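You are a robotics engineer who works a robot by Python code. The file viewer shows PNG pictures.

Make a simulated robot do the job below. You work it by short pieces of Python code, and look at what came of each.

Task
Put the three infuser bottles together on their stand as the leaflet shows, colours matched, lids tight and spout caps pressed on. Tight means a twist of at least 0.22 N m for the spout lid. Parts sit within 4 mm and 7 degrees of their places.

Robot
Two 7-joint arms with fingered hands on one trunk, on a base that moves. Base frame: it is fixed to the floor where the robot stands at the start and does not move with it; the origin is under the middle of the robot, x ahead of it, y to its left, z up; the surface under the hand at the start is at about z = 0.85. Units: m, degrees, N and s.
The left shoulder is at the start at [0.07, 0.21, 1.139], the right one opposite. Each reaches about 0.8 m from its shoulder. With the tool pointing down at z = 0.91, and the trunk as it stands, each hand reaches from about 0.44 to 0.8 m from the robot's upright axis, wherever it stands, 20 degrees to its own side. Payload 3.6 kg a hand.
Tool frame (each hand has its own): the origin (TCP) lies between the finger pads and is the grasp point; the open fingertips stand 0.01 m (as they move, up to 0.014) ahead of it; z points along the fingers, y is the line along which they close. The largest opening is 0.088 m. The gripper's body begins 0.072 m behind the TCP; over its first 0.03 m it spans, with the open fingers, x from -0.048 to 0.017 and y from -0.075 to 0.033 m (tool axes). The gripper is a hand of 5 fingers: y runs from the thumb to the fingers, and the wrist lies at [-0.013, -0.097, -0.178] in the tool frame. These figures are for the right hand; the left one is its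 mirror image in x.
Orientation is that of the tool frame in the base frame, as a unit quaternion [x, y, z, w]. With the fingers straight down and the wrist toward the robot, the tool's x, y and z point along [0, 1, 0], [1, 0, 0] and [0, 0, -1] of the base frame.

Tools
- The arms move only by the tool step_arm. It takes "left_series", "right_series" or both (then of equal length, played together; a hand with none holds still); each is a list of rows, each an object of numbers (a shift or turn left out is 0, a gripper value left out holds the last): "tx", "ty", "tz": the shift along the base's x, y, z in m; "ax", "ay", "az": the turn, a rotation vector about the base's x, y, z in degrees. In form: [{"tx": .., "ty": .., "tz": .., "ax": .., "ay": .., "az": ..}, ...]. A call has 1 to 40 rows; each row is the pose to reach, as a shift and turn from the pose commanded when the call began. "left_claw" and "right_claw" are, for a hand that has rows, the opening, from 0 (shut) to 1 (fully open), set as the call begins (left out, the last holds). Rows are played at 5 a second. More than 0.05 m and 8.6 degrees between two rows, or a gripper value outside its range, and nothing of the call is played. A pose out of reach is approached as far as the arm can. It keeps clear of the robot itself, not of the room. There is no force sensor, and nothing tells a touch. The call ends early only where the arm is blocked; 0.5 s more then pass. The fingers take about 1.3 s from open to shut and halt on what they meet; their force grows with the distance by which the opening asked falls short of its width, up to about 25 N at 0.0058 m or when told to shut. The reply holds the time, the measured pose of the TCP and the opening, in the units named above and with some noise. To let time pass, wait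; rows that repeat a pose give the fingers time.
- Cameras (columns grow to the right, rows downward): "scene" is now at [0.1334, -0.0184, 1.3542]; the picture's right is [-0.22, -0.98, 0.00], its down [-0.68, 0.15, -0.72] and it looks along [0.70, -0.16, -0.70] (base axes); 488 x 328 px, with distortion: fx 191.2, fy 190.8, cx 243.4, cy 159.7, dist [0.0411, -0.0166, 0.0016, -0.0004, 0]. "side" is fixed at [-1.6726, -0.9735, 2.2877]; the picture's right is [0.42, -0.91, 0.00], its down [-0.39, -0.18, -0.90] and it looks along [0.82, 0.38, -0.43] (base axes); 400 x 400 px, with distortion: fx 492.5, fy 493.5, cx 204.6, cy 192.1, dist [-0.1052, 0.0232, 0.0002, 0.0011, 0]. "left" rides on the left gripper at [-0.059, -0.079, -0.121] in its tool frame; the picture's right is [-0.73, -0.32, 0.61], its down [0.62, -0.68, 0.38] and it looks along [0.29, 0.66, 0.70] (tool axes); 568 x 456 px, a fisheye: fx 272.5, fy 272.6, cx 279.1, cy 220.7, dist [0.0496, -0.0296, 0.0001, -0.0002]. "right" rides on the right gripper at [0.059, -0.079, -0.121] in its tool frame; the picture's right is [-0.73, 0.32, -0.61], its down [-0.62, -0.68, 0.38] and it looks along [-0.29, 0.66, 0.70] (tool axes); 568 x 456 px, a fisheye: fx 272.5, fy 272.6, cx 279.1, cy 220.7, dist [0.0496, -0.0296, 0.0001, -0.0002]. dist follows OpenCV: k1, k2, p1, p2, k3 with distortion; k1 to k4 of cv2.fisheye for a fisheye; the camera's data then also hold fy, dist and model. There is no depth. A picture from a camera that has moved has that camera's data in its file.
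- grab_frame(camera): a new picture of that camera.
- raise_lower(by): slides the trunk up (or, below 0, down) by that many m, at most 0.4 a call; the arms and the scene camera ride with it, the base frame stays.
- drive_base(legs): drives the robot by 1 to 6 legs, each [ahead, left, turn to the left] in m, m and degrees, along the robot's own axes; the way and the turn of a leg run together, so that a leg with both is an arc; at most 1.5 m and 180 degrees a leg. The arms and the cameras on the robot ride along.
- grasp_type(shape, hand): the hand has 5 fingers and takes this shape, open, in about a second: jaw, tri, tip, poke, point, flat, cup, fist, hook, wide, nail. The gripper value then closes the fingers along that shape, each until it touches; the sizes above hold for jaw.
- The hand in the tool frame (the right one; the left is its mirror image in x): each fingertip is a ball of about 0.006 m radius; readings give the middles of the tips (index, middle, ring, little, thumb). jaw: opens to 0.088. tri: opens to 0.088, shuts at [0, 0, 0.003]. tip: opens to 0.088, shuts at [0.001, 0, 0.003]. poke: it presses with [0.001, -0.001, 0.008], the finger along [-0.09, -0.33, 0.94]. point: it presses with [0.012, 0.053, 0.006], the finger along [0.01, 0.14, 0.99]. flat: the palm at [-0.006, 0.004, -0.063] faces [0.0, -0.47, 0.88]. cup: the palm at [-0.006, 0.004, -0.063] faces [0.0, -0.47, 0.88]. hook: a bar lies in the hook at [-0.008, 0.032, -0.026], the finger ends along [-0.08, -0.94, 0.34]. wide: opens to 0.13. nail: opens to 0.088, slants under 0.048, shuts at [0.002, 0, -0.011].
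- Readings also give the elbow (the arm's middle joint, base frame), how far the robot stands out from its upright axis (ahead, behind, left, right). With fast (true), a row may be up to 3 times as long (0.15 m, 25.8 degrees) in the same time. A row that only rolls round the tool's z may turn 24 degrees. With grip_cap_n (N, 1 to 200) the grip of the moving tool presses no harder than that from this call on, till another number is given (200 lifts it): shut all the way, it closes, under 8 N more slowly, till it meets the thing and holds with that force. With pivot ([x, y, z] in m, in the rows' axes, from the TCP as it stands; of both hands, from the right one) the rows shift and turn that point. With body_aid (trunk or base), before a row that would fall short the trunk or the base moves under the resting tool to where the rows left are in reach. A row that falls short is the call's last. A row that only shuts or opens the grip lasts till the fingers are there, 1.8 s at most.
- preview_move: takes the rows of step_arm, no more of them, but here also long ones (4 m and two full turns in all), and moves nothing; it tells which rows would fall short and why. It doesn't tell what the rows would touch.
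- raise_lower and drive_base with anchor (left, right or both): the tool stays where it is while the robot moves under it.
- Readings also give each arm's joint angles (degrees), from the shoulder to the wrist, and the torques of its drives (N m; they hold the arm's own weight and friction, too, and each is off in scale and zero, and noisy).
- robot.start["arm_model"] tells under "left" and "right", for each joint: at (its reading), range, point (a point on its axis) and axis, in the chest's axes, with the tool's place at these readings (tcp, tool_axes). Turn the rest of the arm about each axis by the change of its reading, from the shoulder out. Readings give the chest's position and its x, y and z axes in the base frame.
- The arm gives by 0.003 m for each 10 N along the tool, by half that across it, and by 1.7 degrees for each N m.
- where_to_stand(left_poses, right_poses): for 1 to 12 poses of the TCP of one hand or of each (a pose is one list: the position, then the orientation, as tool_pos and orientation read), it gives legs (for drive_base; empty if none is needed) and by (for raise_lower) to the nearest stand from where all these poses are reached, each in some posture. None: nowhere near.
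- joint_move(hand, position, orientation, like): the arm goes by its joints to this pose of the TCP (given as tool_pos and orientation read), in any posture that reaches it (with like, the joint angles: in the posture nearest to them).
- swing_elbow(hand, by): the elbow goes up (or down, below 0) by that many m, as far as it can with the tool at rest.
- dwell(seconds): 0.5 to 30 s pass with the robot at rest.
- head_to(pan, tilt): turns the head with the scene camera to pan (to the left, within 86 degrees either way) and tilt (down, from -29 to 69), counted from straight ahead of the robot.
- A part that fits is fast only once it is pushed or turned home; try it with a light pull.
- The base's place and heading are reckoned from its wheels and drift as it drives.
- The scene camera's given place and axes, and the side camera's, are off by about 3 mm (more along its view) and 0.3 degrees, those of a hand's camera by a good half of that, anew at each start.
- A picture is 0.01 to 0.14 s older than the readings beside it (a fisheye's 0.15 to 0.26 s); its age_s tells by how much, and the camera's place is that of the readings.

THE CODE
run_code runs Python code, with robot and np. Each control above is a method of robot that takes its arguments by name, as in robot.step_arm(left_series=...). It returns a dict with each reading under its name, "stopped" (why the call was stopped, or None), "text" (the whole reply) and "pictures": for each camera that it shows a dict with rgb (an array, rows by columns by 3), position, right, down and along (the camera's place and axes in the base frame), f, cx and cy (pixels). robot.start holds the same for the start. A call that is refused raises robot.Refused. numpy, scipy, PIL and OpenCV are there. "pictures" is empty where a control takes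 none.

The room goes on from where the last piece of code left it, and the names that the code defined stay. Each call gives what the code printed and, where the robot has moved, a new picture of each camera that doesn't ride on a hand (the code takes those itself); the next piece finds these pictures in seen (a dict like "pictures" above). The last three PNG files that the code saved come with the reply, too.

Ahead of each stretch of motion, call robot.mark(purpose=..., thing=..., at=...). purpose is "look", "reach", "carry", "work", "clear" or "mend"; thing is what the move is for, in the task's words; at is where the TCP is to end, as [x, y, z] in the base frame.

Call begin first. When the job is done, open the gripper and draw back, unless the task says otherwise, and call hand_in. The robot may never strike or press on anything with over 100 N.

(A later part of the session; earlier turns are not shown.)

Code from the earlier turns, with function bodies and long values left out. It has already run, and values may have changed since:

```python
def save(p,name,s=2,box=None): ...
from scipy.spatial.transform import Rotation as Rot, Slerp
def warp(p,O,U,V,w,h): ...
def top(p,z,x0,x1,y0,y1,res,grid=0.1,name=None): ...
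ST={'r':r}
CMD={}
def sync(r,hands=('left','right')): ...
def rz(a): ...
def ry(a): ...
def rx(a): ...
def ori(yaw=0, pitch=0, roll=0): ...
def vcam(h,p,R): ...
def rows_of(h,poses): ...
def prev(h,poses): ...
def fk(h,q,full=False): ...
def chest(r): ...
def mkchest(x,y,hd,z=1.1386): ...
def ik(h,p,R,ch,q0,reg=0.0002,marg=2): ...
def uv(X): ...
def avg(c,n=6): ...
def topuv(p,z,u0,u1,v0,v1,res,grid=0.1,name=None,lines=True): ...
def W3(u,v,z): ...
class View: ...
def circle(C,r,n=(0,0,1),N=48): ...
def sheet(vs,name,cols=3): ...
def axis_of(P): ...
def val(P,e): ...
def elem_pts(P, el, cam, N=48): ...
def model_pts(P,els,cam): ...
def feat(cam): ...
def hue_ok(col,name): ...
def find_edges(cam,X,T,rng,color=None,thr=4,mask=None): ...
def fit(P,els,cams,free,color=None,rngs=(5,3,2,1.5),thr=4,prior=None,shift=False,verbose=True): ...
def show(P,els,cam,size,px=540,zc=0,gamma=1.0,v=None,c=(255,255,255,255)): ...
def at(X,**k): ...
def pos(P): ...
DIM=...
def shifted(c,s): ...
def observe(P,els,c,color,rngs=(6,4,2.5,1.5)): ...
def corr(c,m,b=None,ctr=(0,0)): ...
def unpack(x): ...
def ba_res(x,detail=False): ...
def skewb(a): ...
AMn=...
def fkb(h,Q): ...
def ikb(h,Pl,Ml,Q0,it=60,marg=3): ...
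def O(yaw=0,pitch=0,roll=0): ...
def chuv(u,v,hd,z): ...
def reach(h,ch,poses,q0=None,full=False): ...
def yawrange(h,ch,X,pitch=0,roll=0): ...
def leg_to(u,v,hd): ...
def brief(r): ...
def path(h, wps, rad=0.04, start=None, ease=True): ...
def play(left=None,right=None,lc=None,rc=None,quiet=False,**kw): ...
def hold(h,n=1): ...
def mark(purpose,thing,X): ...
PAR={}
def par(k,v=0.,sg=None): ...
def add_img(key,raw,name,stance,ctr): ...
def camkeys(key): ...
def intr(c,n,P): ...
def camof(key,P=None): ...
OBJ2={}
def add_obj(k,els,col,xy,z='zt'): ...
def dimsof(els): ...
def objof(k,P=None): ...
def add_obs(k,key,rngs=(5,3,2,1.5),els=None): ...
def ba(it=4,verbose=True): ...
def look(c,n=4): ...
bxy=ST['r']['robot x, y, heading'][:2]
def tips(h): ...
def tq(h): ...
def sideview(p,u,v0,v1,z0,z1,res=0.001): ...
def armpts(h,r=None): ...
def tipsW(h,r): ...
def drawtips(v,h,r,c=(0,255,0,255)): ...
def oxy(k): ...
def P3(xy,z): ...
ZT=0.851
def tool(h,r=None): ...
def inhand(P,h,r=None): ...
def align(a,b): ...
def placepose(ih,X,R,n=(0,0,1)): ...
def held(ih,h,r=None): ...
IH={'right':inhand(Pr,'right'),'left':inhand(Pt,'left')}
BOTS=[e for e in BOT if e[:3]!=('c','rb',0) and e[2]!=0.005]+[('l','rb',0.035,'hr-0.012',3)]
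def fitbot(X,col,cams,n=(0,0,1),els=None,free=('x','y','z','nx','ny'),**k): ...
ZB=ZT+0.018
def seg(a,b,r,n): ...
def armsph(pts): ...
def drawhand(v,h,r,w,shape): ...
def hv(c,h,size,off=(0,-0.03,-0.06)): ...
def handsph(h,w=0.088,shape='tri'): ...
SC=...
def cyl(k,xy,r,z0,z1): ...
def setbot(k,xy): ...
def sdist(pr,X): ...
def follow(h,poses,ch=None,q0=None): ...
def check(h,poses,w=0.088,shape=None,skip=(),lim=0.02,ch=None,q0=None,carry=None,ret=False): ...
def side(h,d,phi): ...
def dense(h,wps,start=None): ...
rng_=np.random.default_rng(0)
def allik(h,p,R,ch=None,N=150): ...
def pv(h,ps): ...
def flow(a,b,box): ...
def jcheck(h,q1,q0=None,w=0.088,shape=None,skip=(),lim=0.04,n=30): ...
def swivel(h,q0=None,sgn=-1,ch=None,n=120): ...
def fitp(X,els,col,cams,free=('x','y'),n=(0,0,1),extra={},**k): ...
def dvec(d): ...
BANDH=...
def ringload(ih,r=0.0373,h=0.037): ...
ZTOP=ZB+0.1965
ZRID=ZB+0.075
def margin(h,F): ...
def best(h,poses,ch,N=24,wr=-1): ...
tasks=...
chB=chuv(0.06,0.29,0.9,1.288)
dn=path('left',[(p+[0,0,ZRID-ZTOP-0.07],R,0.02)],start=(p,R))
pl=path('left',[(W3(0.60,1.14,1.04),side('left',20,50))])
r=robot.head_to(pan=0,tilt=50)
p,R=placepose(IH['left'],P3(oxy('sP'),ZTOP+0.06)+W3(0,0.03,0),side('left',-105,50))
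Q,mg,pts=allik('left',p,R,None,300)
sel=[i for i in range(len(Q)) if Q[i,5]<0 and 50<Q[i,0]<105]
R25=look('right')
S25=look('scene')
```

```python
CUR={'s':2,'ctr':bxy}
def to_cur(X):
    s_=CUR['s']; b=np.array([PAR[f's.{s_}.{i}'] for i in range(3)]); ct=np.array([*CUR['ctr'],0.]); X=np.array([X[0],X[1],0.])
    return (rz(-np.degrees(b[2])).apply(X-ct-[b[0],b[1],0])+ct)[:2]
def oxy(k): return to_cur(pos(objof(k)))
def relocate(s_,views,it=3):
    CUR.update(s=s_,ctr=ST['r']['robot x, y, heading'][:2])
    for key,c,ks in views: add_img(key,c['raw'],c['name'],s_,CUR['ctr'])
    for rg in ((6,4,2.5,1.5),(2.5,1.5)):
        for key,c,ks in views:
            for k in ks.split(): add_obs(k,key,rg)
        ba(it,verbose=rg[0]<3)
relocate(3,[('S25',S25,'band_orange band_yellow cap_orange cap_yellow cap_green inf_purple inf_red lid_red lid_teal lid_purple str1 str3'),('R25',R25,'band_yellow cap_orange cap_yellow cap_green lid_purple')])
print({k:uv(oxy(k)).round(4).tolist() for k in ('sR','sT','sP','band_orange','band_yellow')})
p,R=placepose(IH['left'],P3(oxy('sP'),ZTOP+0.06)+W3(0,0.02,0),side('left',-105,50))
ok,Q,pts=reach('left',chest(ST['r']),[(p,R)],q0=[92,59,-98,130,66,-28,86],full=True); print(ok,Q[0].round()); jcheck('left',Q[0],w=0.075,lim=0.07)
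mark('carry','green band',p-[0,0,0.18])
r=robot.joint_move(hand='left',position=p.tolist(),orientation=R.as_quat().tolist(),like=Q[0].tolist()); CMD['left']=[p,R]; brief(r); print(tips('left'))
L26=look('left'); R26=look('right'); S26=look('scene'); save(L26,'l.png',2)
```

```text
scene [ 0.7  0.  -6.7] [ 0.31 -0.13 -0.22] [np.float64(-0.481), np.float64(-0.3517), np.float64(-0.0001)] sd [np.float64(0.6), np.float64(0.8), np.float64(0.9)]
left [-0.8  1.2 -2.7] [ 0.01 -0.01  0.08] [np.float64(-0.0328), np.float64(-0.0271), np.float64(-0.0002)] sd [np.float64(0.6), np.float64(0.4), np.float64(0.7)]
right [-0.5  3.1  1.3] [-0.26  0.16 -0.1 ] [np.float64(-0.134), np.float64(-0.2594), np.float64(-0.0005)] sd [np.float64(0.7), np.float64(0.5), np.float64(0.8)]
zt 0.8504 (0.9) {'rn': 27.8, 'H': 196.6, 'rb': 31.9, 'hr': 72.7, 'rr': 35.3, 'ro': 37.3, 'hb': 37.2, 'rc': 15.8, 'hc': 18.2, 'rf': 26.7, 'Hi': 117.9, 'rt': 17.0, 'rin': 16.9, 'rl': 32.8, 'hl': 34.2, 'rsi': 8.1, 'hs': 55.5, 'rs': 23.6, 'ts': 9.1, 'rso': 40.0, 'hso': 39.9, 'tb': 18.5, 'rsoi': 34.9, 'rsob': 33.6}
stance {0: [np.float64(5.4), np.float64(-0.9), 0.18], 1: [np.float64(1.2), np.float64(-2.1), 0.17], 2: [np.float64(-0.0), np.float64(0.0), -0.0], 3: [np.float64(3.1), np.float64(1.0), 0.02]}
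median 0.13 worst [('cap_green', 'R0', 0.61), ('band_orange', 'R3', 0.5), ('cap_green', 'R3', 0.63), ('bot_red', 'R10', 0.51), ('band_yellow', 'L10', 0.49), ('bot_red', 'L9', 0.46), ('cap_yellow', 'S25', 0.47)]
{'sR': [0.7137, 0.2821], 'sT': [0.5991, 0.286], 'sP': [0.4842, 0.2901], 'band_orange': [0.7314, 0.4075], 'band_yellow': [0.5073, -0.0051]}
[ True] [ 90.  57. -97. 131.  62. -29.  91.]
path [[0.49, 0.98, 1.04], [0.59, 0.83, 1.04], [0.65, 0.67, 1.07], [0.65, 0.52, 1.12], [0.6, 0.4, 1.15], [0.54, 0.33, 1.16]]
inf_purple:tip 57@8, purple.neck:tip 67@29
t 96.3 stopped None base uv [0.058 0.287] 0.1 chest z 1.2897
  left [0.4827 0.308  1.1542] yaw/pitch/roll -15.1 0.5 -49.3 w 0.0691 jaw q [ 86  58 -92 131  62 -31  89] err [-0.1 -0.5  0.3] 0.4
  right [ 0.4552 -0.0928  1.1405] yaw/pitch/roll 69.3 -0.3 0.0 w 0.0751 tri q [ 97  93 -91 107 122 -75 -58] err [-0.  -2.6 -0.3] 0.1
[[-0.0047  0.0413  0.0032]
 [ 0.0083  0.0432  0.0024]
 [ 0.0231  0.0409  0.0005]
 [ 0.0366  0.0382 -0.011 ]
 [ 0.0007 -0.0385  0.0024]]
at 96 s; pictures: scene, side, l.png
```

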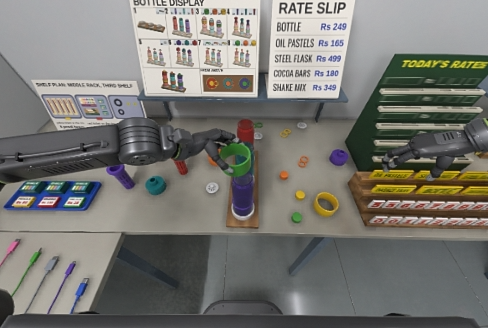

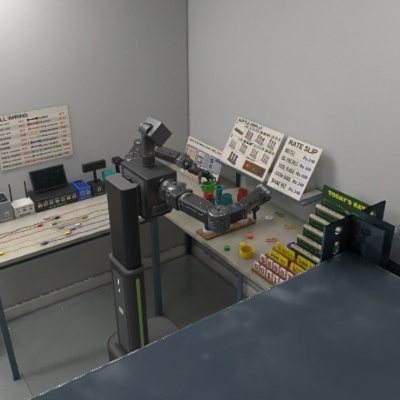

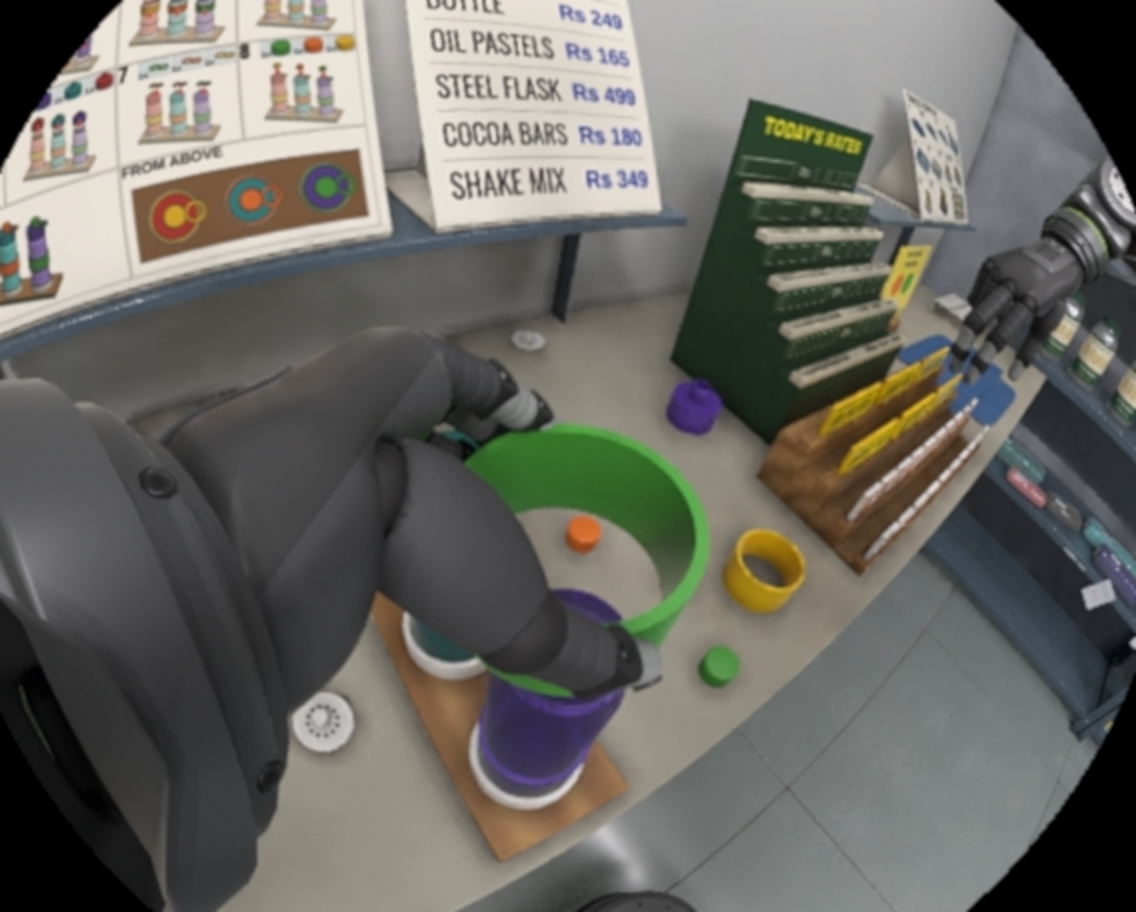

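```python
DIM['ri']=0.0335; par('d.ri',0.0335,0.01)
X,n=held(IH['left'],'left')
Pg=fitp(X,BANDH,'green',[L26,S26,R26],('x','y','z','nx','ny','ri','ro','hb'),n); print(inhand(Pg,'left'))
Pp=fitbot(P3(oxy('sP'),ZB),'purple',[S25,R26,S26,L26],els=BOTS,free=('x','y','z'))
sheet([show(Pg,BANDH,c,0.14,zc=0.02,gamma=0.7) for c in (L26,S26,R26)]+[show(Pp,BOTS,c,0.25,zc=0.13) for c in (L26,S26,R26)],'a.png')
```

```text
x=0.5726(0.1) y=0.0291(0.1) z=1.1233(0.2) nx=0.0398(3.2) ny=0.0523(3.2) ri=0.0339(0.1) ro=0.0371(0.1) hb=0.0402(0.2) n [52, 86, 81] e 0.23 
  at [0.484  0.3073 1.1233] tilt [0.5 3.7]
(array([0.0231, 0.0013, 0.0204]), array([-0.7135, -0.0028, -0.7007]))
x=0.5650(0.1) y=0.0153(0.1) z=0.8681(0.1) n [41, 61, 37, 24] e 0.21 
  bottom [0.4842 0.2915 0.8681] top [0.4842 0.2915 1.0647] tilt [0. 0.]
at 96 s; pictures: a.png
```

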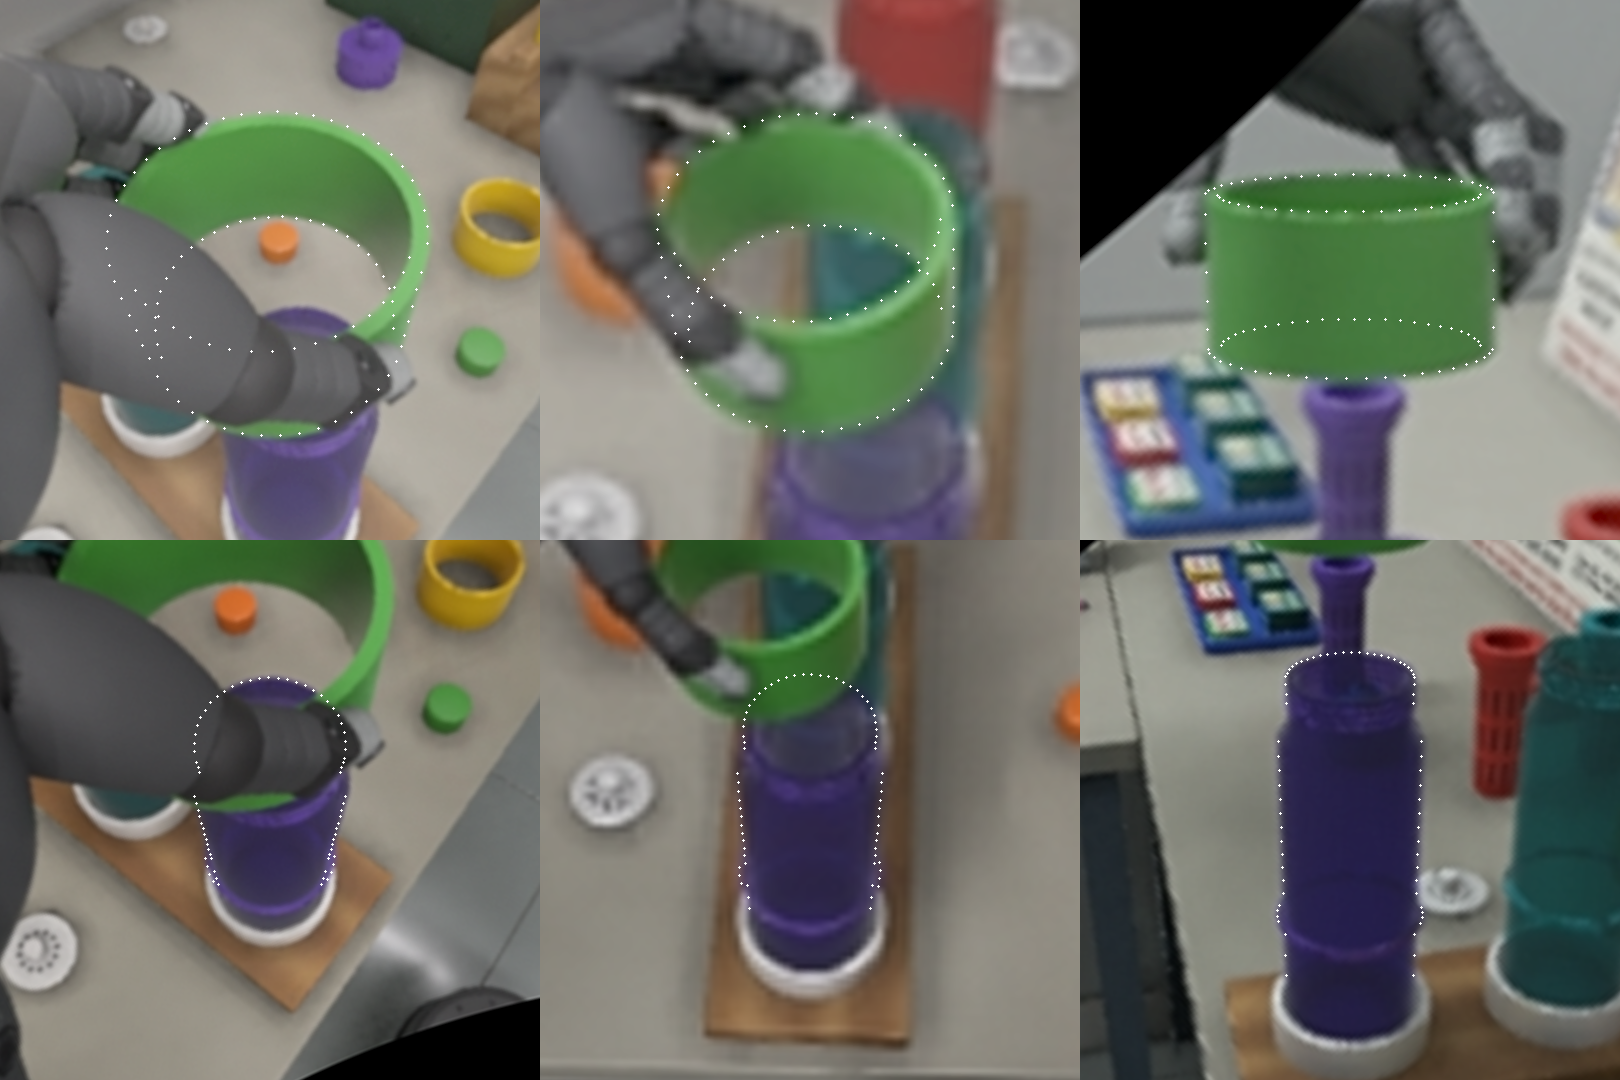

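```python
DIM.update(ri=0.0339,ro=0.0371,hb=0.040)
for k in ('ri','ro','hb'): PAR['d.'+k]=DIM[k]
BP={'purple':pos(Pp)[:2]}
sync(ST['r']); ih=inhand(Pg,'left'); ihm=(ih[0]+ih[1]*0.02,ih[1])
Rq=side('left',-105,48)
def bandpose(ihm,xy,zbot,R): return P3(xy,zbot+0.02)-R.apply(ihm[0])
pl=path('left',[(bandpose(ihm,BP['purple'],ZTOP+0.025,Rq),Rq,0.015),(bandpose(ihm,BP['purple'],ZTOP-0.075,Rq),Rq,0.014)],rad=0.008)
print(np.degrees(uv(Rq.apply(ih[1]))[:2])); setbot('purple',BP['purple'])
check('left',pl+[(bandpose(ihm,BP['purple'],ZRID,Rq),Rq)],w=0.072)
r=play(left=pl); print(tips('left'))
L27=look('left'); R27=look('right'); S27=look('scene')
X,n=held(ih,'left'); Pg=fitp(X,[BANDH[1],BANDH[2],('c','ro','hb','side',0.5)],'green',[L27,S27,R27],('x','y','z','nx','ny'),n)
Pp=fitbot(P3(BP['purple'],ZB),'purple',[R27,S27,L27],els=BOTS)
sheet([show(Pp,BOTS,c,0.2,zc=0.15,gamma=0.7) for c in (L27,S27,R27)],'a.png')
```

```text
[0.4853 2.4368]
left 12 rows; ik fails [] q end [58, 49, -94, 116, 29, -21, 96] | purple:palm 3@11, purple.neck:tip 7@6, purple.ridge:tip 10@11
t 99.1 stopped None base uv [0.058 0.287] 0.1 chest z 1.2898
  left [0.4826 0.2912 1.0205] yaw/pitch/roll -14.9 -0.0 -48.3 w 0.0682 jaw q [ 65  51 -93 122  35 -25  96] err [-0.1  0.4 -0.9] 0.3
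  right [ 0.4552 -0.0929  1.1405] yaw/pitch/roll 69.3 -0.3 0.0 w 0.0751 tri q [ 97  93 -91 107 122 -74 -58] err [-0.  -0.1  0. ] 0.0
[[-0.0047  0.0413  0.0032]
 [ 0.0083  0.0432  0.0024]
 [ 0.0231  0.0409  0.0005]
 [ 0.0366  0.0382 -0.011 ]
 [ 0.0003 -0.04    0.0022]]
x=0.5632(0.6) y=0.0152(0.4) z=0.9905(0.4) nx=0.0619(15.4) ny=0.0066(14.9) n [19, 18, 41] e 0.37 
  at [0.4828 0.2906 0.9905] tilt [2.9 2.1]
x=0.5641(0.3) y=0.0159(0.5) z=0.8707(0.2) nx=0.0090(2.1) ny=-0.0046(4.0) n [40, 16, 37] e 0.32 
  bottom [0.4831 0.2916 0.8707] top [0.4851 0.2917 1.0673] tilt [0.6 0. ]
at 99 s; pictures: scene, side, a.png
```

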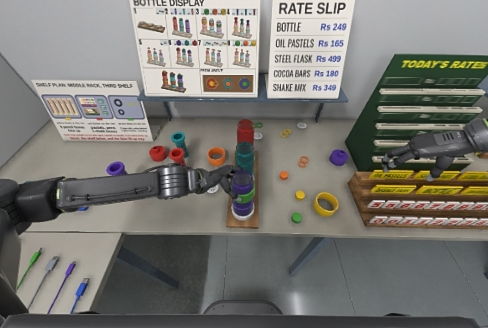

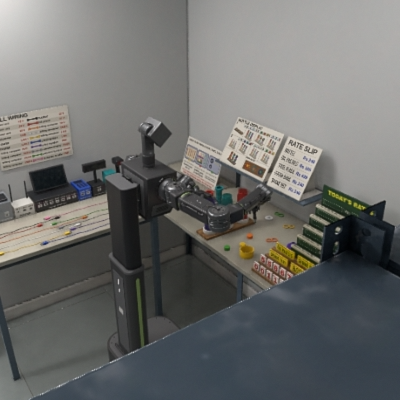

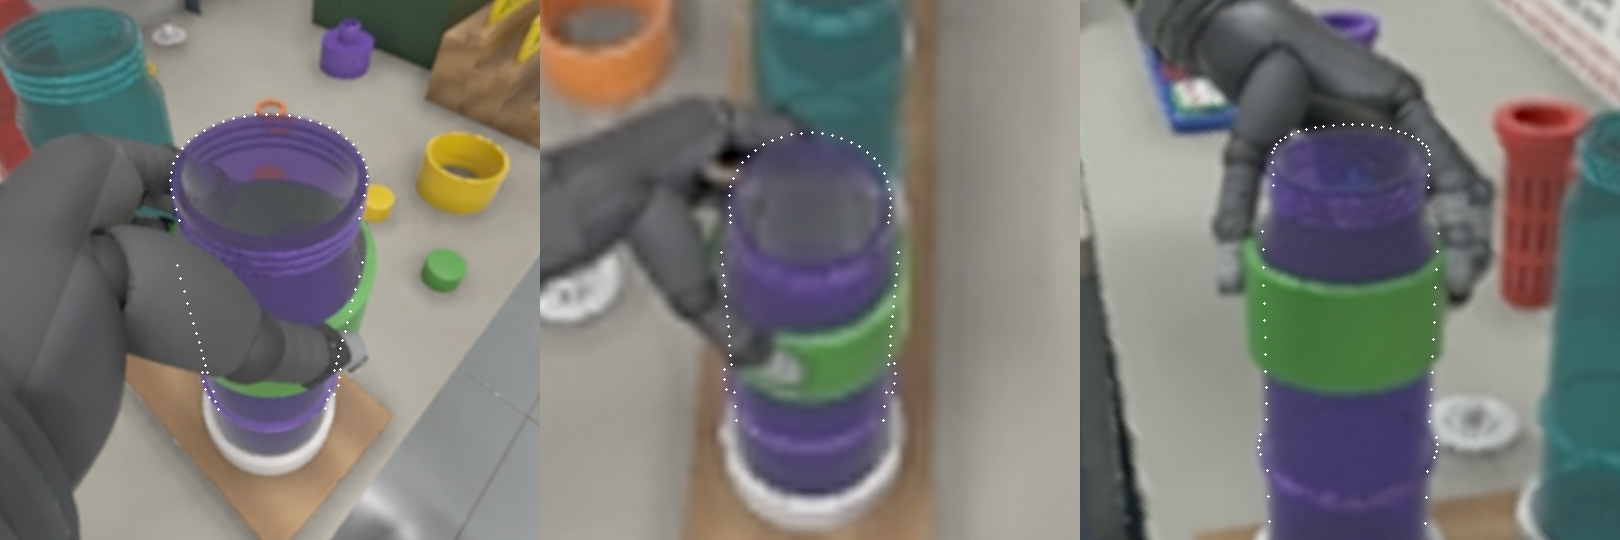

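```python
pl=path('left',[(bandpose(ihm,BP['purple'],ZRID+0.002,Rq)+W3(0.001,0.0005,0),Rq,0.012)])
r=play(left=pl,quiet=True)
mark('clear','green band',CMD['left'][0]-0.09*dvec(-105))
r=play(left=hold('left',2),lc=1); print(tips('left'))
L28=look('left'); R28=look('right'); S28=look('scene')
BANDB=[BANDH[1],BANDH[2],('c','ro','hb','side',0.5)]
Pg=fitp(P3(BP['purple'],ZRID),BANDB,'green',[L28,S28,R28],('x','y','z')); print('band above board',Pg['z']-ZB)
sheet([show(Pg,BANDB,c,0.2,zc=0.03,gamma=0.7) for c in (L28,S28,R28)],'a.png')
cyl('purple.band',BP['purple'],0.0373,ZRID,ZRID+0.04)
for k in ('red','teal'): setbot(k,oxy({'red':'sR','teal':'sT'}[k]))
for k in OBJ2:
    if k in SC and SC[k][0]=='c': a=uv(oxy(k)); SC[k]=('c',a[0],a[1])+SC[k][3:]
Ro=side('left',-42,50); Bo=P3(oxy('band_orange'),ZT+0.0295)+0.002*dvec(-42)
pl=path('left',[(CMD['left'][0]-0.10*dvec(-100)+[0,0,0.02],Rq,0.025),(W3(0.62,0.435,1.0),side('left',-60,50),0.035),(Bo+[0,0,0.075]-0.01*dvec(-42),Ro,0.03)],rad=0.04)
q=check('left',pl+path('left',[(Bo+[0,0,0.05],Ro),(Bo,Ro,0.02)],start=pl[-1]),lim=0.03); print(pv('left',pl+[(Bo,Ro)]))
for d in (50,65,80):
    Ry=side('right',d,50); By=P3(oxy('band_yellow'),ZT+0.0295)+0.002*dvec(d)
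    pr=path('right',[(By+[0,0,0.075]-0.01*dvec(d),Ry,0.025)])
    check('right',pr+path('right',[(By+[0,0,0.05],Ry),(By,Ry,0.02)],start=pr[-1]),lim=0.03,shape='jaw'); print(pv('right',pr+[(By,Ry)]))
```

```text
t 105.8 stopped None base uv [0.058 0.287] 0.1 chest z 1.2898
  left [0.4847 0.2916 0.9772] yaw/pitch/roll -14.8 -0.1 -48.3 w 0.0801 jaw q [ 58  49 -92 116  30 -21  95] err [1.  0.3 0.3] 0.3
  right [ 0.4552 -0.0929  1.1405] yaw/pitch/roll 69.3 -0.3 0.0 w 0.0751 tri q [ 97  93 -91 107 122 -74 -58] err [-0.  -0.1  0. ] 0.0
[[-0.005   0.0495  0.0019]
 [ 0.009   0.0488  0.0032]
 [ 0.0241  0.0493 -0.0003]
 [ 0.0359  0.0487 -0.016 ]
 [ 0.0004 -0.05    0.    ]]
x=0.5660(0.1) y=0.0138(0.2) z=0.9428(0.4) n [18, 15, 41] e 0.35 
  at [0.4858 0.2907 0.9428] tilt [0. 0.]
band above board 0.07380628495790176
left 19 rows; ik fails [] q end [42, 21, -65, 65, -12, -41, 140] | table:tip 6@18, purple.band:tip 6@0, band_orange:thumb 6@18, purple:tip 11@0, inf_red:finger 11@10, board:tip 16@18, purple.neck:palm 21@0, teal:finger 21@0, purple.ridge:tip 21@0, teal.ridge:tip 28@0
every row is in reach
right 22 rows; ik fails [] q end [33, 72, -87, 109, 140, 39, 0] | table:tip 6@21, band_yellow:thumb 6@21
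every row is in reach
right 20 rows; ik fails [11] q end [79, 67, -142, 103, 116, 36, 32] | table:tip 6@19, band_yellow:thumb 6@19, wrack:wrist 24@18
right hand would fall short: row 12, 13, 14, 15, 16 (row 12: joint 3, 5 at its end (1 is at the shoulder); short by 0.005 m and 2.0 degrees; another posture of the arm reaches the last pose; with body_aid the robot looks for a place from which the rows are in reach)
right 18 rows; ik fails [] q end [5, 68, -43, 94, 159, -11, -42] | wrack:wrist -3@16, table:tip 6@17, band_yellow:thumb 6@17
every row is in reach
at 113 s; pictures: scene, side, a.png
```

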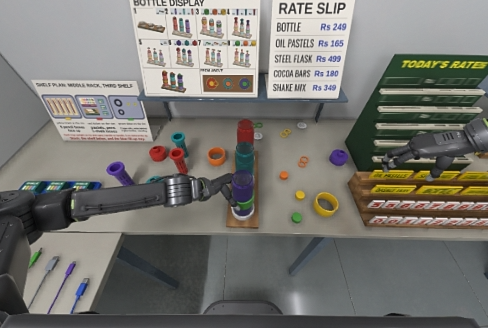

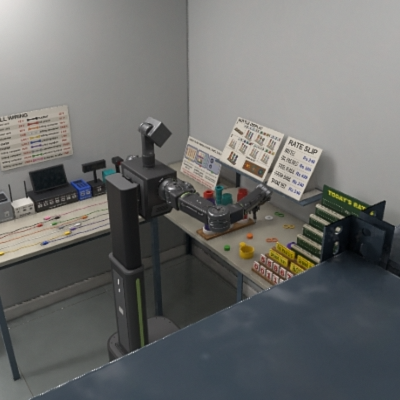

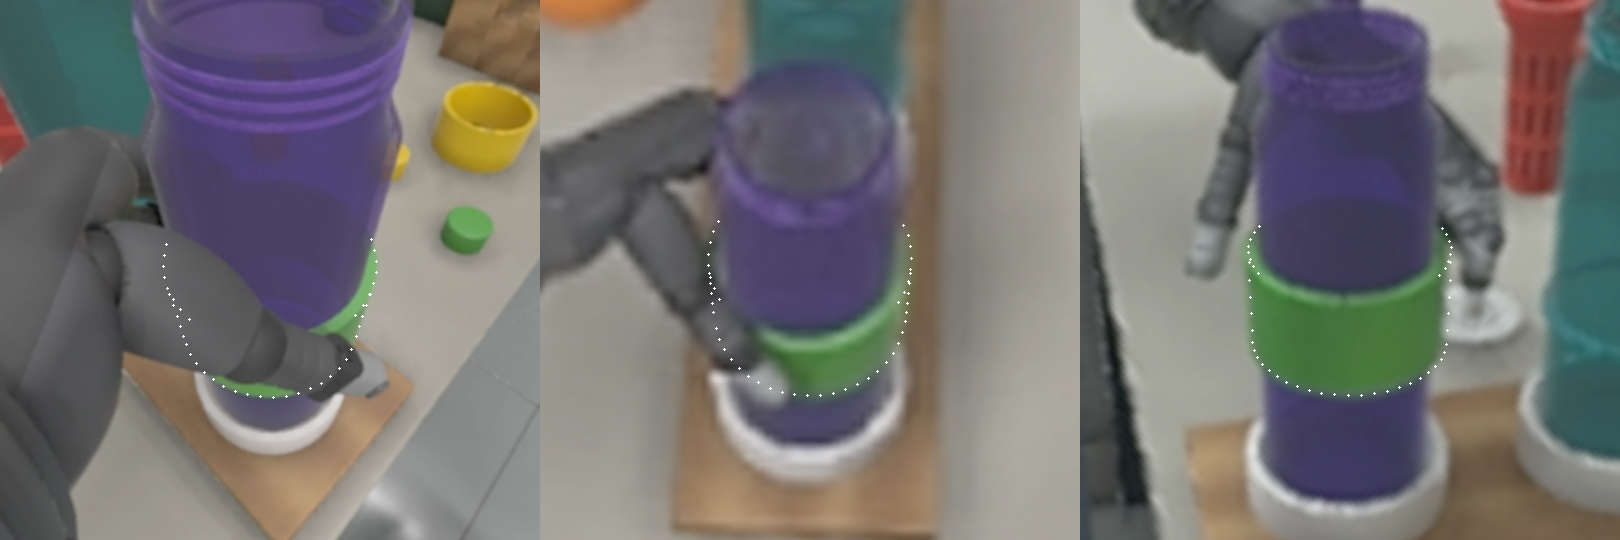

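```python
sync(ST['r'])
pl=path('left',[(CMD['left'][0]-0.095*dvec(-100)+[0,0,0.02],Rq,0.025),(W3(0.60,0.415,1.01),side('left',-62,50),0.035),(Bo+[0,0,0.07]-0.01*dvec(-42),Ro,0.03)],rad=0.03)
T=P3(oxy('sT'),ZTOP+0.045); Rt=side('left',-90,50)
full=pl+path('left',[(Bo+[0,0,0.05],Ro),(Bo,Ro,0.02)],start=pl[-1]); q=check('left',full,lim=0.03,skip=('table','band_orange'))
f2=path('left',[(Bo+[0,0,0.15],Ro),(W3(0.68,0.39,1.13),side('left',-60,50)),(T+[0,0,0.02],Rt),(T-[0,0,0.135],Rt)],start=(Bo,Ro)); check('left',f2,q0=q,lim=0.03,skip=('table','band_orange'),w=0.075); print(margin('left',follow('left',full+f2)))
for d,mid in ((50,None),(45,None),(55,None),(50,(W3(0.5,-0.03,1.08),side('right',80,45)))):
    Ry=side('right',d,50); By=P3(oxy('band_yellow'),ZT+0.0295)+0.002*dvec(d)
    pr=path('right',([mid] if mid else [])+[(By+[0,0,0.07]-0.01*dvec(d),Ry,0.03)])
    full=pr+path('right',[(By+[0,0,0.05],Ry),(By,Ry,0.02)],start=pr[-1]); q=check('right',full,lim=0.03,shape='jaw',skip=('table','band_yellow'))
    for d2 in (75,90):
        T=P3(oxy('sR'),ZTOP+0.045); Rt=side('right',d2,50)
        f2=path('right',[(By+[0,0,0.08],Ry),(W3(0.68,0.18,1.13),Rt),(T+[0,0,0.02],Rt),(T-[0,0,0.135],Rt)],start=(By,Ry)); print('   ',d,d2,margin('right',follow('right',full+f2)),end=' '); check('right',f2,q0=q,lim=0.03,shape='jaw',skip=('table','band_yellow'),w=0.075)
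```

```text
left 19 rows; ik fails [] q end [42, 22, -66, 65, -11, -41, 141] | purple.band:tip 7@0, purple:tip 12@0, board:tip 16@18, teal:finger 20@0, purple.neck:palm 21@0, purple.ridge:tip 22@0, inf_red:finger 22@11, teal.ridge:tip 27@0
left 15 rows; ik fails [] q end [48, 37, -73, 98, 34, -28, 89] | teal:thumb 5@12, teal.neck:tip 10@11, teal.ridge:tip 11@14, purple.band:thumb 26@14, red:finger 27@13
(21.113967602249758, 6)
right 21 rows; ik fails [] q end [37, 72, -93, 109, 140, 40, 2] | wrack:finger 29@14
    50 75 (1.0, 3) right 16 rows; ik fails [4, 5, 6, 7, 8, 9, 10, 11, 12, 13] q end [95, 12, -145, 75, 161, 23, 31] | red:thumb 5@13, red.neck:thumb 9@13, red.ridge:tip 11@15, teal.neck:cam 21@15, teal:thumb 25@14
    50 90 (1.0, 3) right 16 rows; ik fails [] q end [79, 23, -115, 65, 153, -2, 2] | red:thumb 5@13, red.neck:thumb 9@13, red.ridge:tip 11@15
right 21 rows; ik fails [] q end [27, 71, -81, 111, 145, 44, -3] | wrack:finger 28@14
    45 75 (1.0, 3) right 16 rows; ik fails [4, 5, 6, 7, 8, 9, 10, 11, 12, 13] q end [95, 12, -145, 75, 161, 23, 31] | red:thumb 5@13, red.neck:thumb 9@13, red.ridge:tip 11@15, teal.neck:cam 21@15, teal:thumb 25@14
    45 90 (1.0, 3) right 16 rows; ik fails [5] q end [79, 23, -115, 65, 153, -2, 2] | red:thumb 5@13, red.neck:thumb 9@13, red.ridge:tip 11@15
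right 20 rows; ik fails [] q end [56, 72, -115, 107, 133, 38, 12] | 
    55 75 (1.0, 3) right 16 rows; ik fails [5, 6, 7, 8, 9, 10, 11, 12, 13] q end [95, 12, -145, 75, 161, 23, 31] | red:thumb 5@13, red.neck:thumb 9@13, red.ridge:tip 11@15, teal.neck:cam 21@15, teal:thumb 25@14
    55 90 (1.0, 5) right 16 rows; ik fails [] q end [79, 23, -115, 65, 153, -2, 2] | red:thumb 5@13, red.neck:thumb 9@13, red.ridge:tip 11@15
right 21 rows; ik fails [] q end [12, 70, -63, 109, -37, -34, 171] | 
    50 75 (1.0, 7) right 16 rows; ik fails [] q end [56, 25, -74, 75, 28, -28, 102] | red:thumb 5@13, red.neck:thumb 9@13, red.ridge:tip 11@15, teal.neck:cam 21@15, teal:thumb 25@14
    50 90 (1.0, 7) right 16 rows; ik fails [] q end [66, 25, -88, 65, 85, -15, 49] | red:thumb 5@13, red.neck:thumb 9@13, red.ridge:tip 11@15
at 113 s; pictures: none, as the robot has not moved
```

```python
def followb(h,cands,q0=None,ch=None,start=None,n=8):
    # cands: list of waypoint lists (equal length); returns min margin, fail flag, final q, all q
    c,C=ch or chest(ST['r']); N=len(cands); st=start or CMD[h]; rg=AMn[h]['rg']
    Q=np.tile(np.array(ST['r'][h+'_joint angles'] if q0 is None else q0,float),(N,1)); mg=np.full(N,999.); bad=np.zeros(N,bool); trav=np.zeros(N); Qs=[]
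    P0=np.tile(st[0],(N,1)); R0_=Rot.concatenate([st[1]]*N)
    for k in range(len(cands[0])):
        P1=np.array([w[k][0] for w in cands]); R1=Rot.concatenate([w[k][1] for w in cands]); rv=(R1*R0_.inv()).as_rotvec()
        for t in np.linspace(0,1,n+1)[1:]:
            Q2,ep,er,_=ikb(h,(P0+(P1-P0)*t-c)@C,C.T@(Rot.from_rotvec(rv*t)*R0_).as_matrix(),Q,it=10,marg=1)
            trav+=abs(Q2-Q).max(1); Q=Q2; bad|=(ep>0.003)|(er>1.5)
            if k>0 or t>0.3: mg=np.minimum(mg,np.minimum(Q-rg[:,0],rg[:,1]-Q).min(1))
        P0,R0_=P1,R1; Qs.append(Q.copy())
    return np.where(bad,-1,mg),trav,np.array(Qs)
U=rng_.uniform; cands=[];prm=[]
for i in range(300):
    a=(U(0.48,0.68),U(-0.05,0.13),U(1.0,1.14),U(40,120),U(20,70),U(45,68),U(75,92)); prm.append(a)
    d=a[5]; Ry=side('right',d,50); By=P3(oxy('band_yellow'),ZT+0.0295); T=P3(oxy('sR'),ZTOP+0.06); Rt=side('right',a[6],50)
    cands.append([(W3(*a[:3]),side('right',a[3],a[4])),(By+[0,0,0.07],Ry),(By,Ry),(By+[0,0,0.08],Ry),(W3(0.68,0.18,1.13),Rt),(T,Rt),(T-[0,0,0.15],Rt)])
mg,tr,Qs=followb('right',cands)
for i in np.argsort(-mg)[:8]: print(np.round(prm[i],2),mg[i].round(),tr[i].round(),Qs[2,i].round(),Qs[-1,i].round())
Ry=side('right',55,50); Q,mg2,pts=allik('right',By+[0,0,0.07],Ry); 
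for i in [i for i in range(len(Q)) if Q[i,5]<0][:30:10]: print(Q[i].round(),mg2[i]); jcheck('right',Q[i],shape='jaw',lim=0.06)
```

```text
[  0.58   0.12   1.05 109.56  30.38  65.77  78.4 ] 16.0 360.0 [ -6.  66. -36. 102. -34.  -7. 154.] [ 57.  26. -76.  73.  36. -25.  95.]
[ 0.49 -0.04  1.   50.05 21.34 45.68 84.5 ] 1.0 428.0 [ 13.  70. -65. 111. -35. -40. 171.] [ 62.  26. -83.  69.  55. -18.  78.]
[ 0.57  0.02  1.02 79.67 39.27 52.24 86.18] 1.0 409.0 [ 10.  71. -59. 108. -38. -31. 171.] [ 64.  26. -85.  68.  63. -16.  71.]
[ 0.61 -0.04  1.02 47.64 42.34 55.14 84.66] 1.0 432.0 [  8.  71. -56. 107. -40. -26. 171.] [ 62.  26. -83.  69.  56. -18.  77.]
[  0.56  -0.     1.08 113.81  35.25  66.19  80.04] 1.0 277.0 [  55.   73. -111.  102.  113.   25.   26.] [  92.   15. -139.   72.  150.   17.   31.]
[ 0.56  0.04  1.12 52.77 23.23 49.84 81.15] 1.0 420.0 [ 11.  70. -62. 109. -37. -34. 171.] [ 59.  26. -78.  72.  43. -22.  88.]
[ 0.64  0.01  1.02 93.02 60.89 61.3  88.9 ] 1.0 330.0 [  4.  70. -50. 104. 135.  17.  -8.] [  80.   23. -116.   66.  151.    0.    6.]
[ 0.5   0.03  1.05 71.8  52.75 61.97 90.61] 1.0 490.0 [  2.  70. -48. 104. -45. -16. 171.] [ 67.  25. -91.  64.  91. -13.  46.]
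[-18.  72. -20. 119. -11. -26. 140.] 24.517025962596264
path [[0.45, -0.09, 1.14], [0.48, -0.11, 1.08], [0.51, -0.11, 1.04], [0.53, -0.09, 1.0], [0.54, -0.06, 0.97], [0.53, -0.03, 0.96]]
wrack:tip 18@21, band_yellow:tip 41@29
[-25.  48.   2. 119.  25. -29.  85.] 24.503089180550433
path [[0.45, -0.09, 1.14], [0.49, -0.07, 1.1], [0.52, -0.02, 1.05], [0.54, 0.03, 1.02], [0.54, 0.06, 0.99], [0.53, 0.04, 0.97]]
wrack:palm 38@29, band_yellow:tip 41@29
[  8.  80. -52. 119. -25. -29. 162.] 9.629197220874318
path [[0.45, -0.09, 1.14], [0.47, -0.12, 1.08], [0.49, -0.14, 1.03], [0.52, -0.14, 1.0], [0.54, -0.11, 0.97], [0.53, -0.06, 0.96]]
wrack:tip -1@23, band_yellow:tip 41@29, grack1:finger 46@17
at 113 s; pictures: none, as the robot has not moved
```

```python
d=55; Ry=side('right',d,50); By=P3(oxy('band_yellow'),ZT+0.0295)+0.002*dvec(d); Hy=By+[0,0,0.085]
for like in ([-25,48,2,119,25,-29,85],[-24,58,-6,119,10,-27,108],[-20,40,-5,119,30,-33,75]):
    ok,Q,pts=reach('right',chest(ST['r']),[(Hy,Ry)],q0=like,full=True); print(Q[0].round(),uv(pts[0,3]).round(2)); jcheck('right',Q[0],shape='jaw',lim=0.06)
    T=P3(oxy('sR'),ZTOP+0.045); Rt=side('right',85,50)
    f=path('right',[(By,Ry,0.02)],start=(Hy,Ry))+path('right',[(By+[0,0,0.08],Ry),(W3(0.68,0.18,1.13),Rt),(T+[0,0,0.02],Rt),(T-[0,0,0.135],Rt)],start=(By,Ry))
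    print(margin('right',follow('right',f,q0=Q[0])),end=' '); check('right',f,q0=Q[0],lim=0.03,shape='jaw',skip=('table','band_yellow'),w=0.08)
```

```text
[-25.  49.   3. 122.  26. -31.  86.] [ 0.07 -0.16  1.1 ]
path [[0.45, -0.09, 1.14], [0.49, -0.07, 1.1], [0.52, -0.02, 1.06], [0.53, 0.03, 1.02], [0.54, 0.06, 1.0], [0.53, 0.04, 0.98]]
wrack:finger 42@29, band_yellow:tip 56@29
(22.841545471820808, 4) right 22 rows; ik fails [] q end [43, 18, -46, 69, 53, -35, 49] | red:palm 6@21, red.neck:palm 10@20, red.ridge:tip 13@21, teal:thumb 28@19, teal.neck:cam 30@21
[-25.  61.  -4. 122.  12. -28. 109.] [ 0.09 -0.19  1.14]
path [[0.45, -0.09, 1.14], [0.48, -0.08, 1.09], [0.51, -0.06, 1.05], [0.53, -0.02, 1.01], [0.54, 0.01, 0.98], [0.53, 0.01, 0.97]]
wrack:finger 42@29, band_yellow:tip 56@29
(22.848149397709236, 4) right 22 rows; ik fails [] q end [48, 21, -56, 69, 55, -30, 56] | red:palm 6@21, red.neck:palm 10@20, red.ridge:tip 13@21, teal:thumb 28@19, teal.neck:cam 30@21
[-25.  45.   6. 122.  30. -34.  77.] [ 0.06 -0.14  1.08]
path [[0.45, -0.09, 1.14], [0.49, -0.06, 1.1], [0.52, -0.01, 1.06], [0.53, 0.05, 1.03], [0.54, 0.07, 1.0], [0.53, 0.05, 0.98]]
wrack:finger 42@29, band_yellow:tip 56@29
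(22.839199896519474, 4) right 22 rows; ik fails [] q end [42, 16, -42, 69, 51, -37, 46] | red:palm 6@21, red.neck:palm 10@20, red.ridge:tip 13@21, teal:thumb 28@19, teal.neck:cam 30@21
at 113 s; pictures: none, as the robot has not moved
```

```python
mark('reach','orange band',Bo)
print(pv('left',pl+[(Bo,Ro)]))
r=play(left=pl)
ok,Q,pts=reach('right',chest(ST['r']),[(Hy,Ry)],q0=[-25,55,0,121,18,-28,98],full=True)
mark('reach','yellow band',By)
r=robot.grasp_type(shape='jaw',hand='right'); ST['r']=r
r=robot.joint_move(hand='right',position=Hy.tolist(),orientation=Ry.as_quat().tolist(),like=Q[0].tolist()); CMD['right']=[Hy,Ry]; brief(r)
L29=look('left'); R29=look('right'); S29=look('scene')
Po=fitp(P3(oxy('band_orange'),ZT),BANDH,'orange',[L29]); Py=fitp(P3(oxy('band_yellow'),ZT),BANDH,'yellow',[R29,S29]); print(uv(oxy('band_orange')),uv(oxy('band_yellow')))
sheet([show(Po,BANDH,L29,0.14,zc=0.02),show(Py,BANDH,R29,0.14,zc=0.02),show(Py,BANDH,S29,0.14,zc=0.02)],'a.png'); save(R29,'r.png',1.5); save(L29,'l.png',1.5)
```

```text
every row is in reach
t 117.3 stopped None base uv [0.058 0.287] 0.1 chest z 1.2885
  left [0.7241 0.4134 0.9503] yaw/pitch/roll 47.7 -0.2 -50.1 w 0.0801 jaw q [ 46  30 -66  83  -1 -51 135] err [-1.3  0.5 -0.2] 0.6
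  right [ 0.4549 -0.0929  1.1406] yaw/pitch/roll 69.3 -0.2 -0.1 w 0.0751 tri q [ 97  93 -91 107 122 -75 -57] err [-0.2 -0.   0.1] 0.1
t 122.0 stopped None base uv [0.058 0.287] 0.1 chest z 1.288
  left [0.7237 0.4121 0.9511] yaw/pitch/roll 47.9 -0.3 -50.1 w 0.0801 jaw q [ 46  30 -67  83  -1 -52 135] err [-1.7 -0.8  0.6] 0.4
  right [ 0.5083 -0.0036  0.9653] yaw/pitch/roll -35.2 -0.3 49.9 w 0.0824 jaw q [-26  54   1 122  21 -30  95] err [-0.2 -0.1 -0.2] 0.2
x=0.8393(0.1) y=-0.0051(0.1) n [55] e 0.26 
  at [0.733  0.4088 0.851 ] tilt [0. 0.]
x=0.4391(0.1) y=-0.2529(0.2) n [56, 100] e 0.40 
  at [ 0.5067 -0.0039  0.851 ] tilt [0. 0.]
[0.7314 0.4075] [ 0.5073 -0.0051]
at 125 s; pictures: scene, side, a.png, r.png, l.png
```

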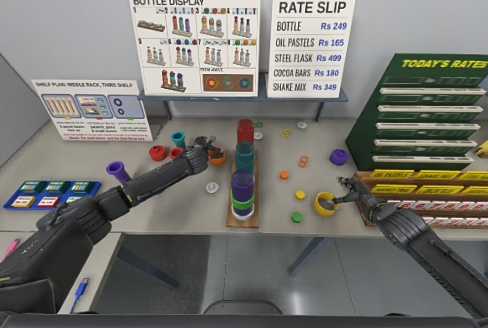

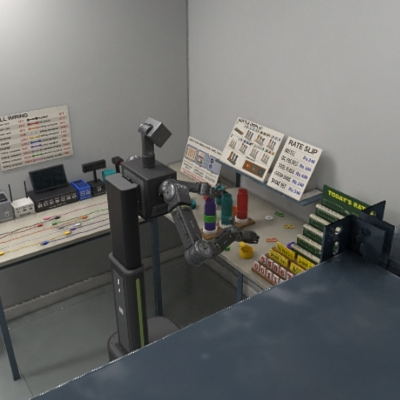

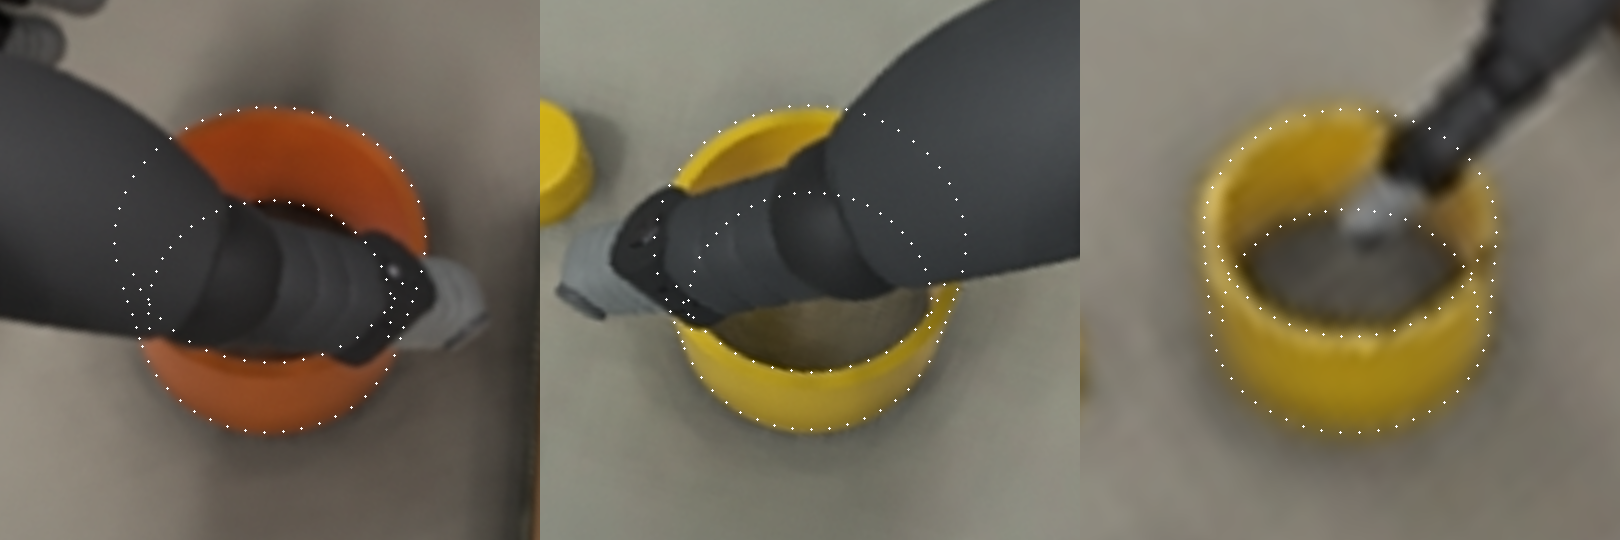

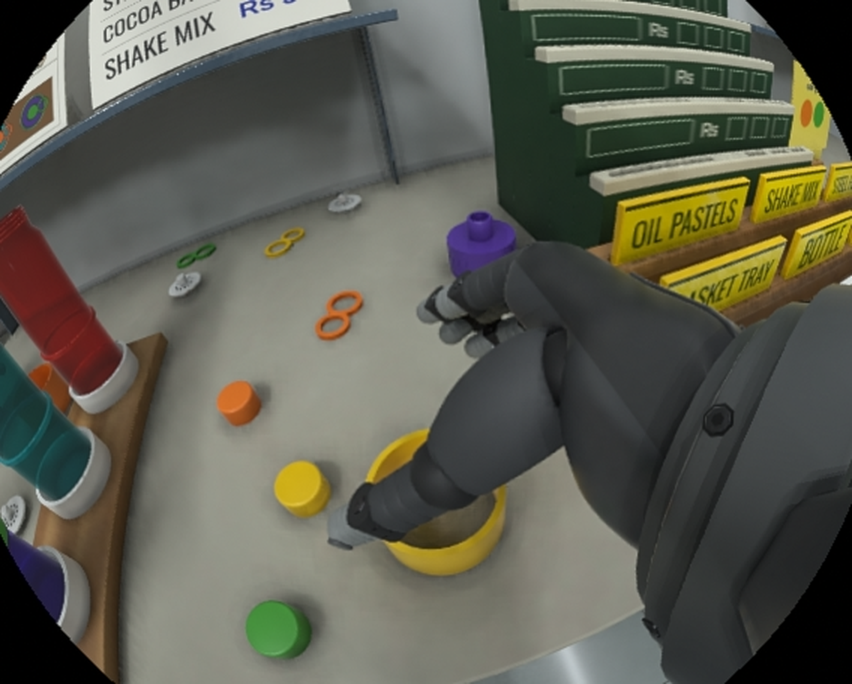

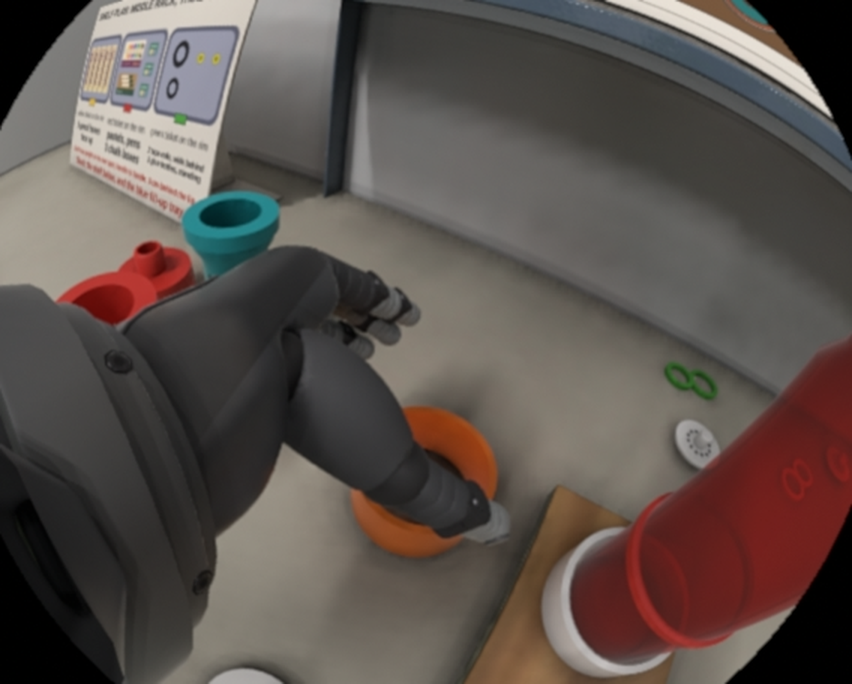

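```python
sync(ST['r'])
Bo=P3(pos(Po),ZT+0.030)+0.002*dvec(-42); By=P3(pos(Py),ZT+0.030)+0.002*dvec(55)
pl=path('left',[(Bo+[0,0,0.048],Ro,0.018),(Bo,Ro,0.012)],rad=0.01); pr=path('right',[(By+[0,0,0.048],Ry,0.022),(By,Ry,0.012)],rad=0.01)
r=play(left=pl,right=pr)
r=play(left=hold('left',3),right=hold('right',3),lc=0,rc=0,grip_cap_n=8,quiet=True); print(tips('left'),tips('right'))
L30=look('left',2); R30=look('right',2)
Po=fitp(pos(Po),BANDH,'orange',[L30],('x','y','z','nx','ny')); Py=fitp(pos(Py),BANDH,'yellow',[R30],('x','y','z','nx','ny'))
IH['left']=inhand(Po,'left'); IH['right']=inhand(Py,'right'); print(IH)
sheet([drawtips(show(Po,BANDH,L30,0.14,zc=0.02,gamma=0.7),'left',ST['r']),drawtips(show(Py,BANDH,R30,0.14,zc=0.02,gamma=0.7),'right',ST['r'])],'a.png')
```

```text
t 129.3 stopped None base uv [0.058 0.287] 0.1 chest z 1.2883
  left [0.7359 0.4099 0.8791] yaw/pitch/roll 47.9 0.3 -49.7 w 0.0801 jaw q [ 43  22 -67  65 -11 -41 141] err [ 1.4  2.5 -1.9] 0.4
  right [ 0.508  -0.0012  0.8814] yaw/pitch/roll -34.5 0.4 50.2 w 0.0822 jaw q [-22  45  -8 108  15 -19  89] err [0.1 1.1 0.4] 0.4
[[-0.0047  0.0408  0.0029]
 [ 0.0093  0.0408  0.0028]
 [ 0.0235  0.0389  0.0005]
 [ 0.0365  0.0372 -0.0109]
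 [-0.0004 -0.0408  0.0033]] [[ 0.0055  0.0476  0.0028]
 [-0.0086  0.0442  0.0026]
 [-0.0228  0.0417  0.0005]
 [-0.036   0.0421 -0.0127]
 [ 0.0001 -0.0392  0.0028]]
x=0.8412(0.1) y=-0.0054(0.1) z=0.8501(0.2) nx=-0.0202(3.2) ny=0.0129(2.7) n [54] e 0.18 
  at [0.7348 0.4096 0.8501] tilt [-1.4  0.1]
x=0.4406(0.1) y=-0.2524(0.1) z=0.8497(0.2) nx=-0.0292(3.0) ny=0.0040(2.8) n [57] e 0.20 
  at [ 0.5077 -0.0027  0.8497] tilt [-1.6 -0.6]
{'right': (array([-0.0254,  0.0005,  0.0194]), array([ 0.7518, -0.0097, -0.6594])), 'left': (array([ 0.0224, -0.001 ,  0.0183]), array([-0.7515, -0.0106, -0.6597]))}
at 131 s; pictures: scene, side, a.png
```

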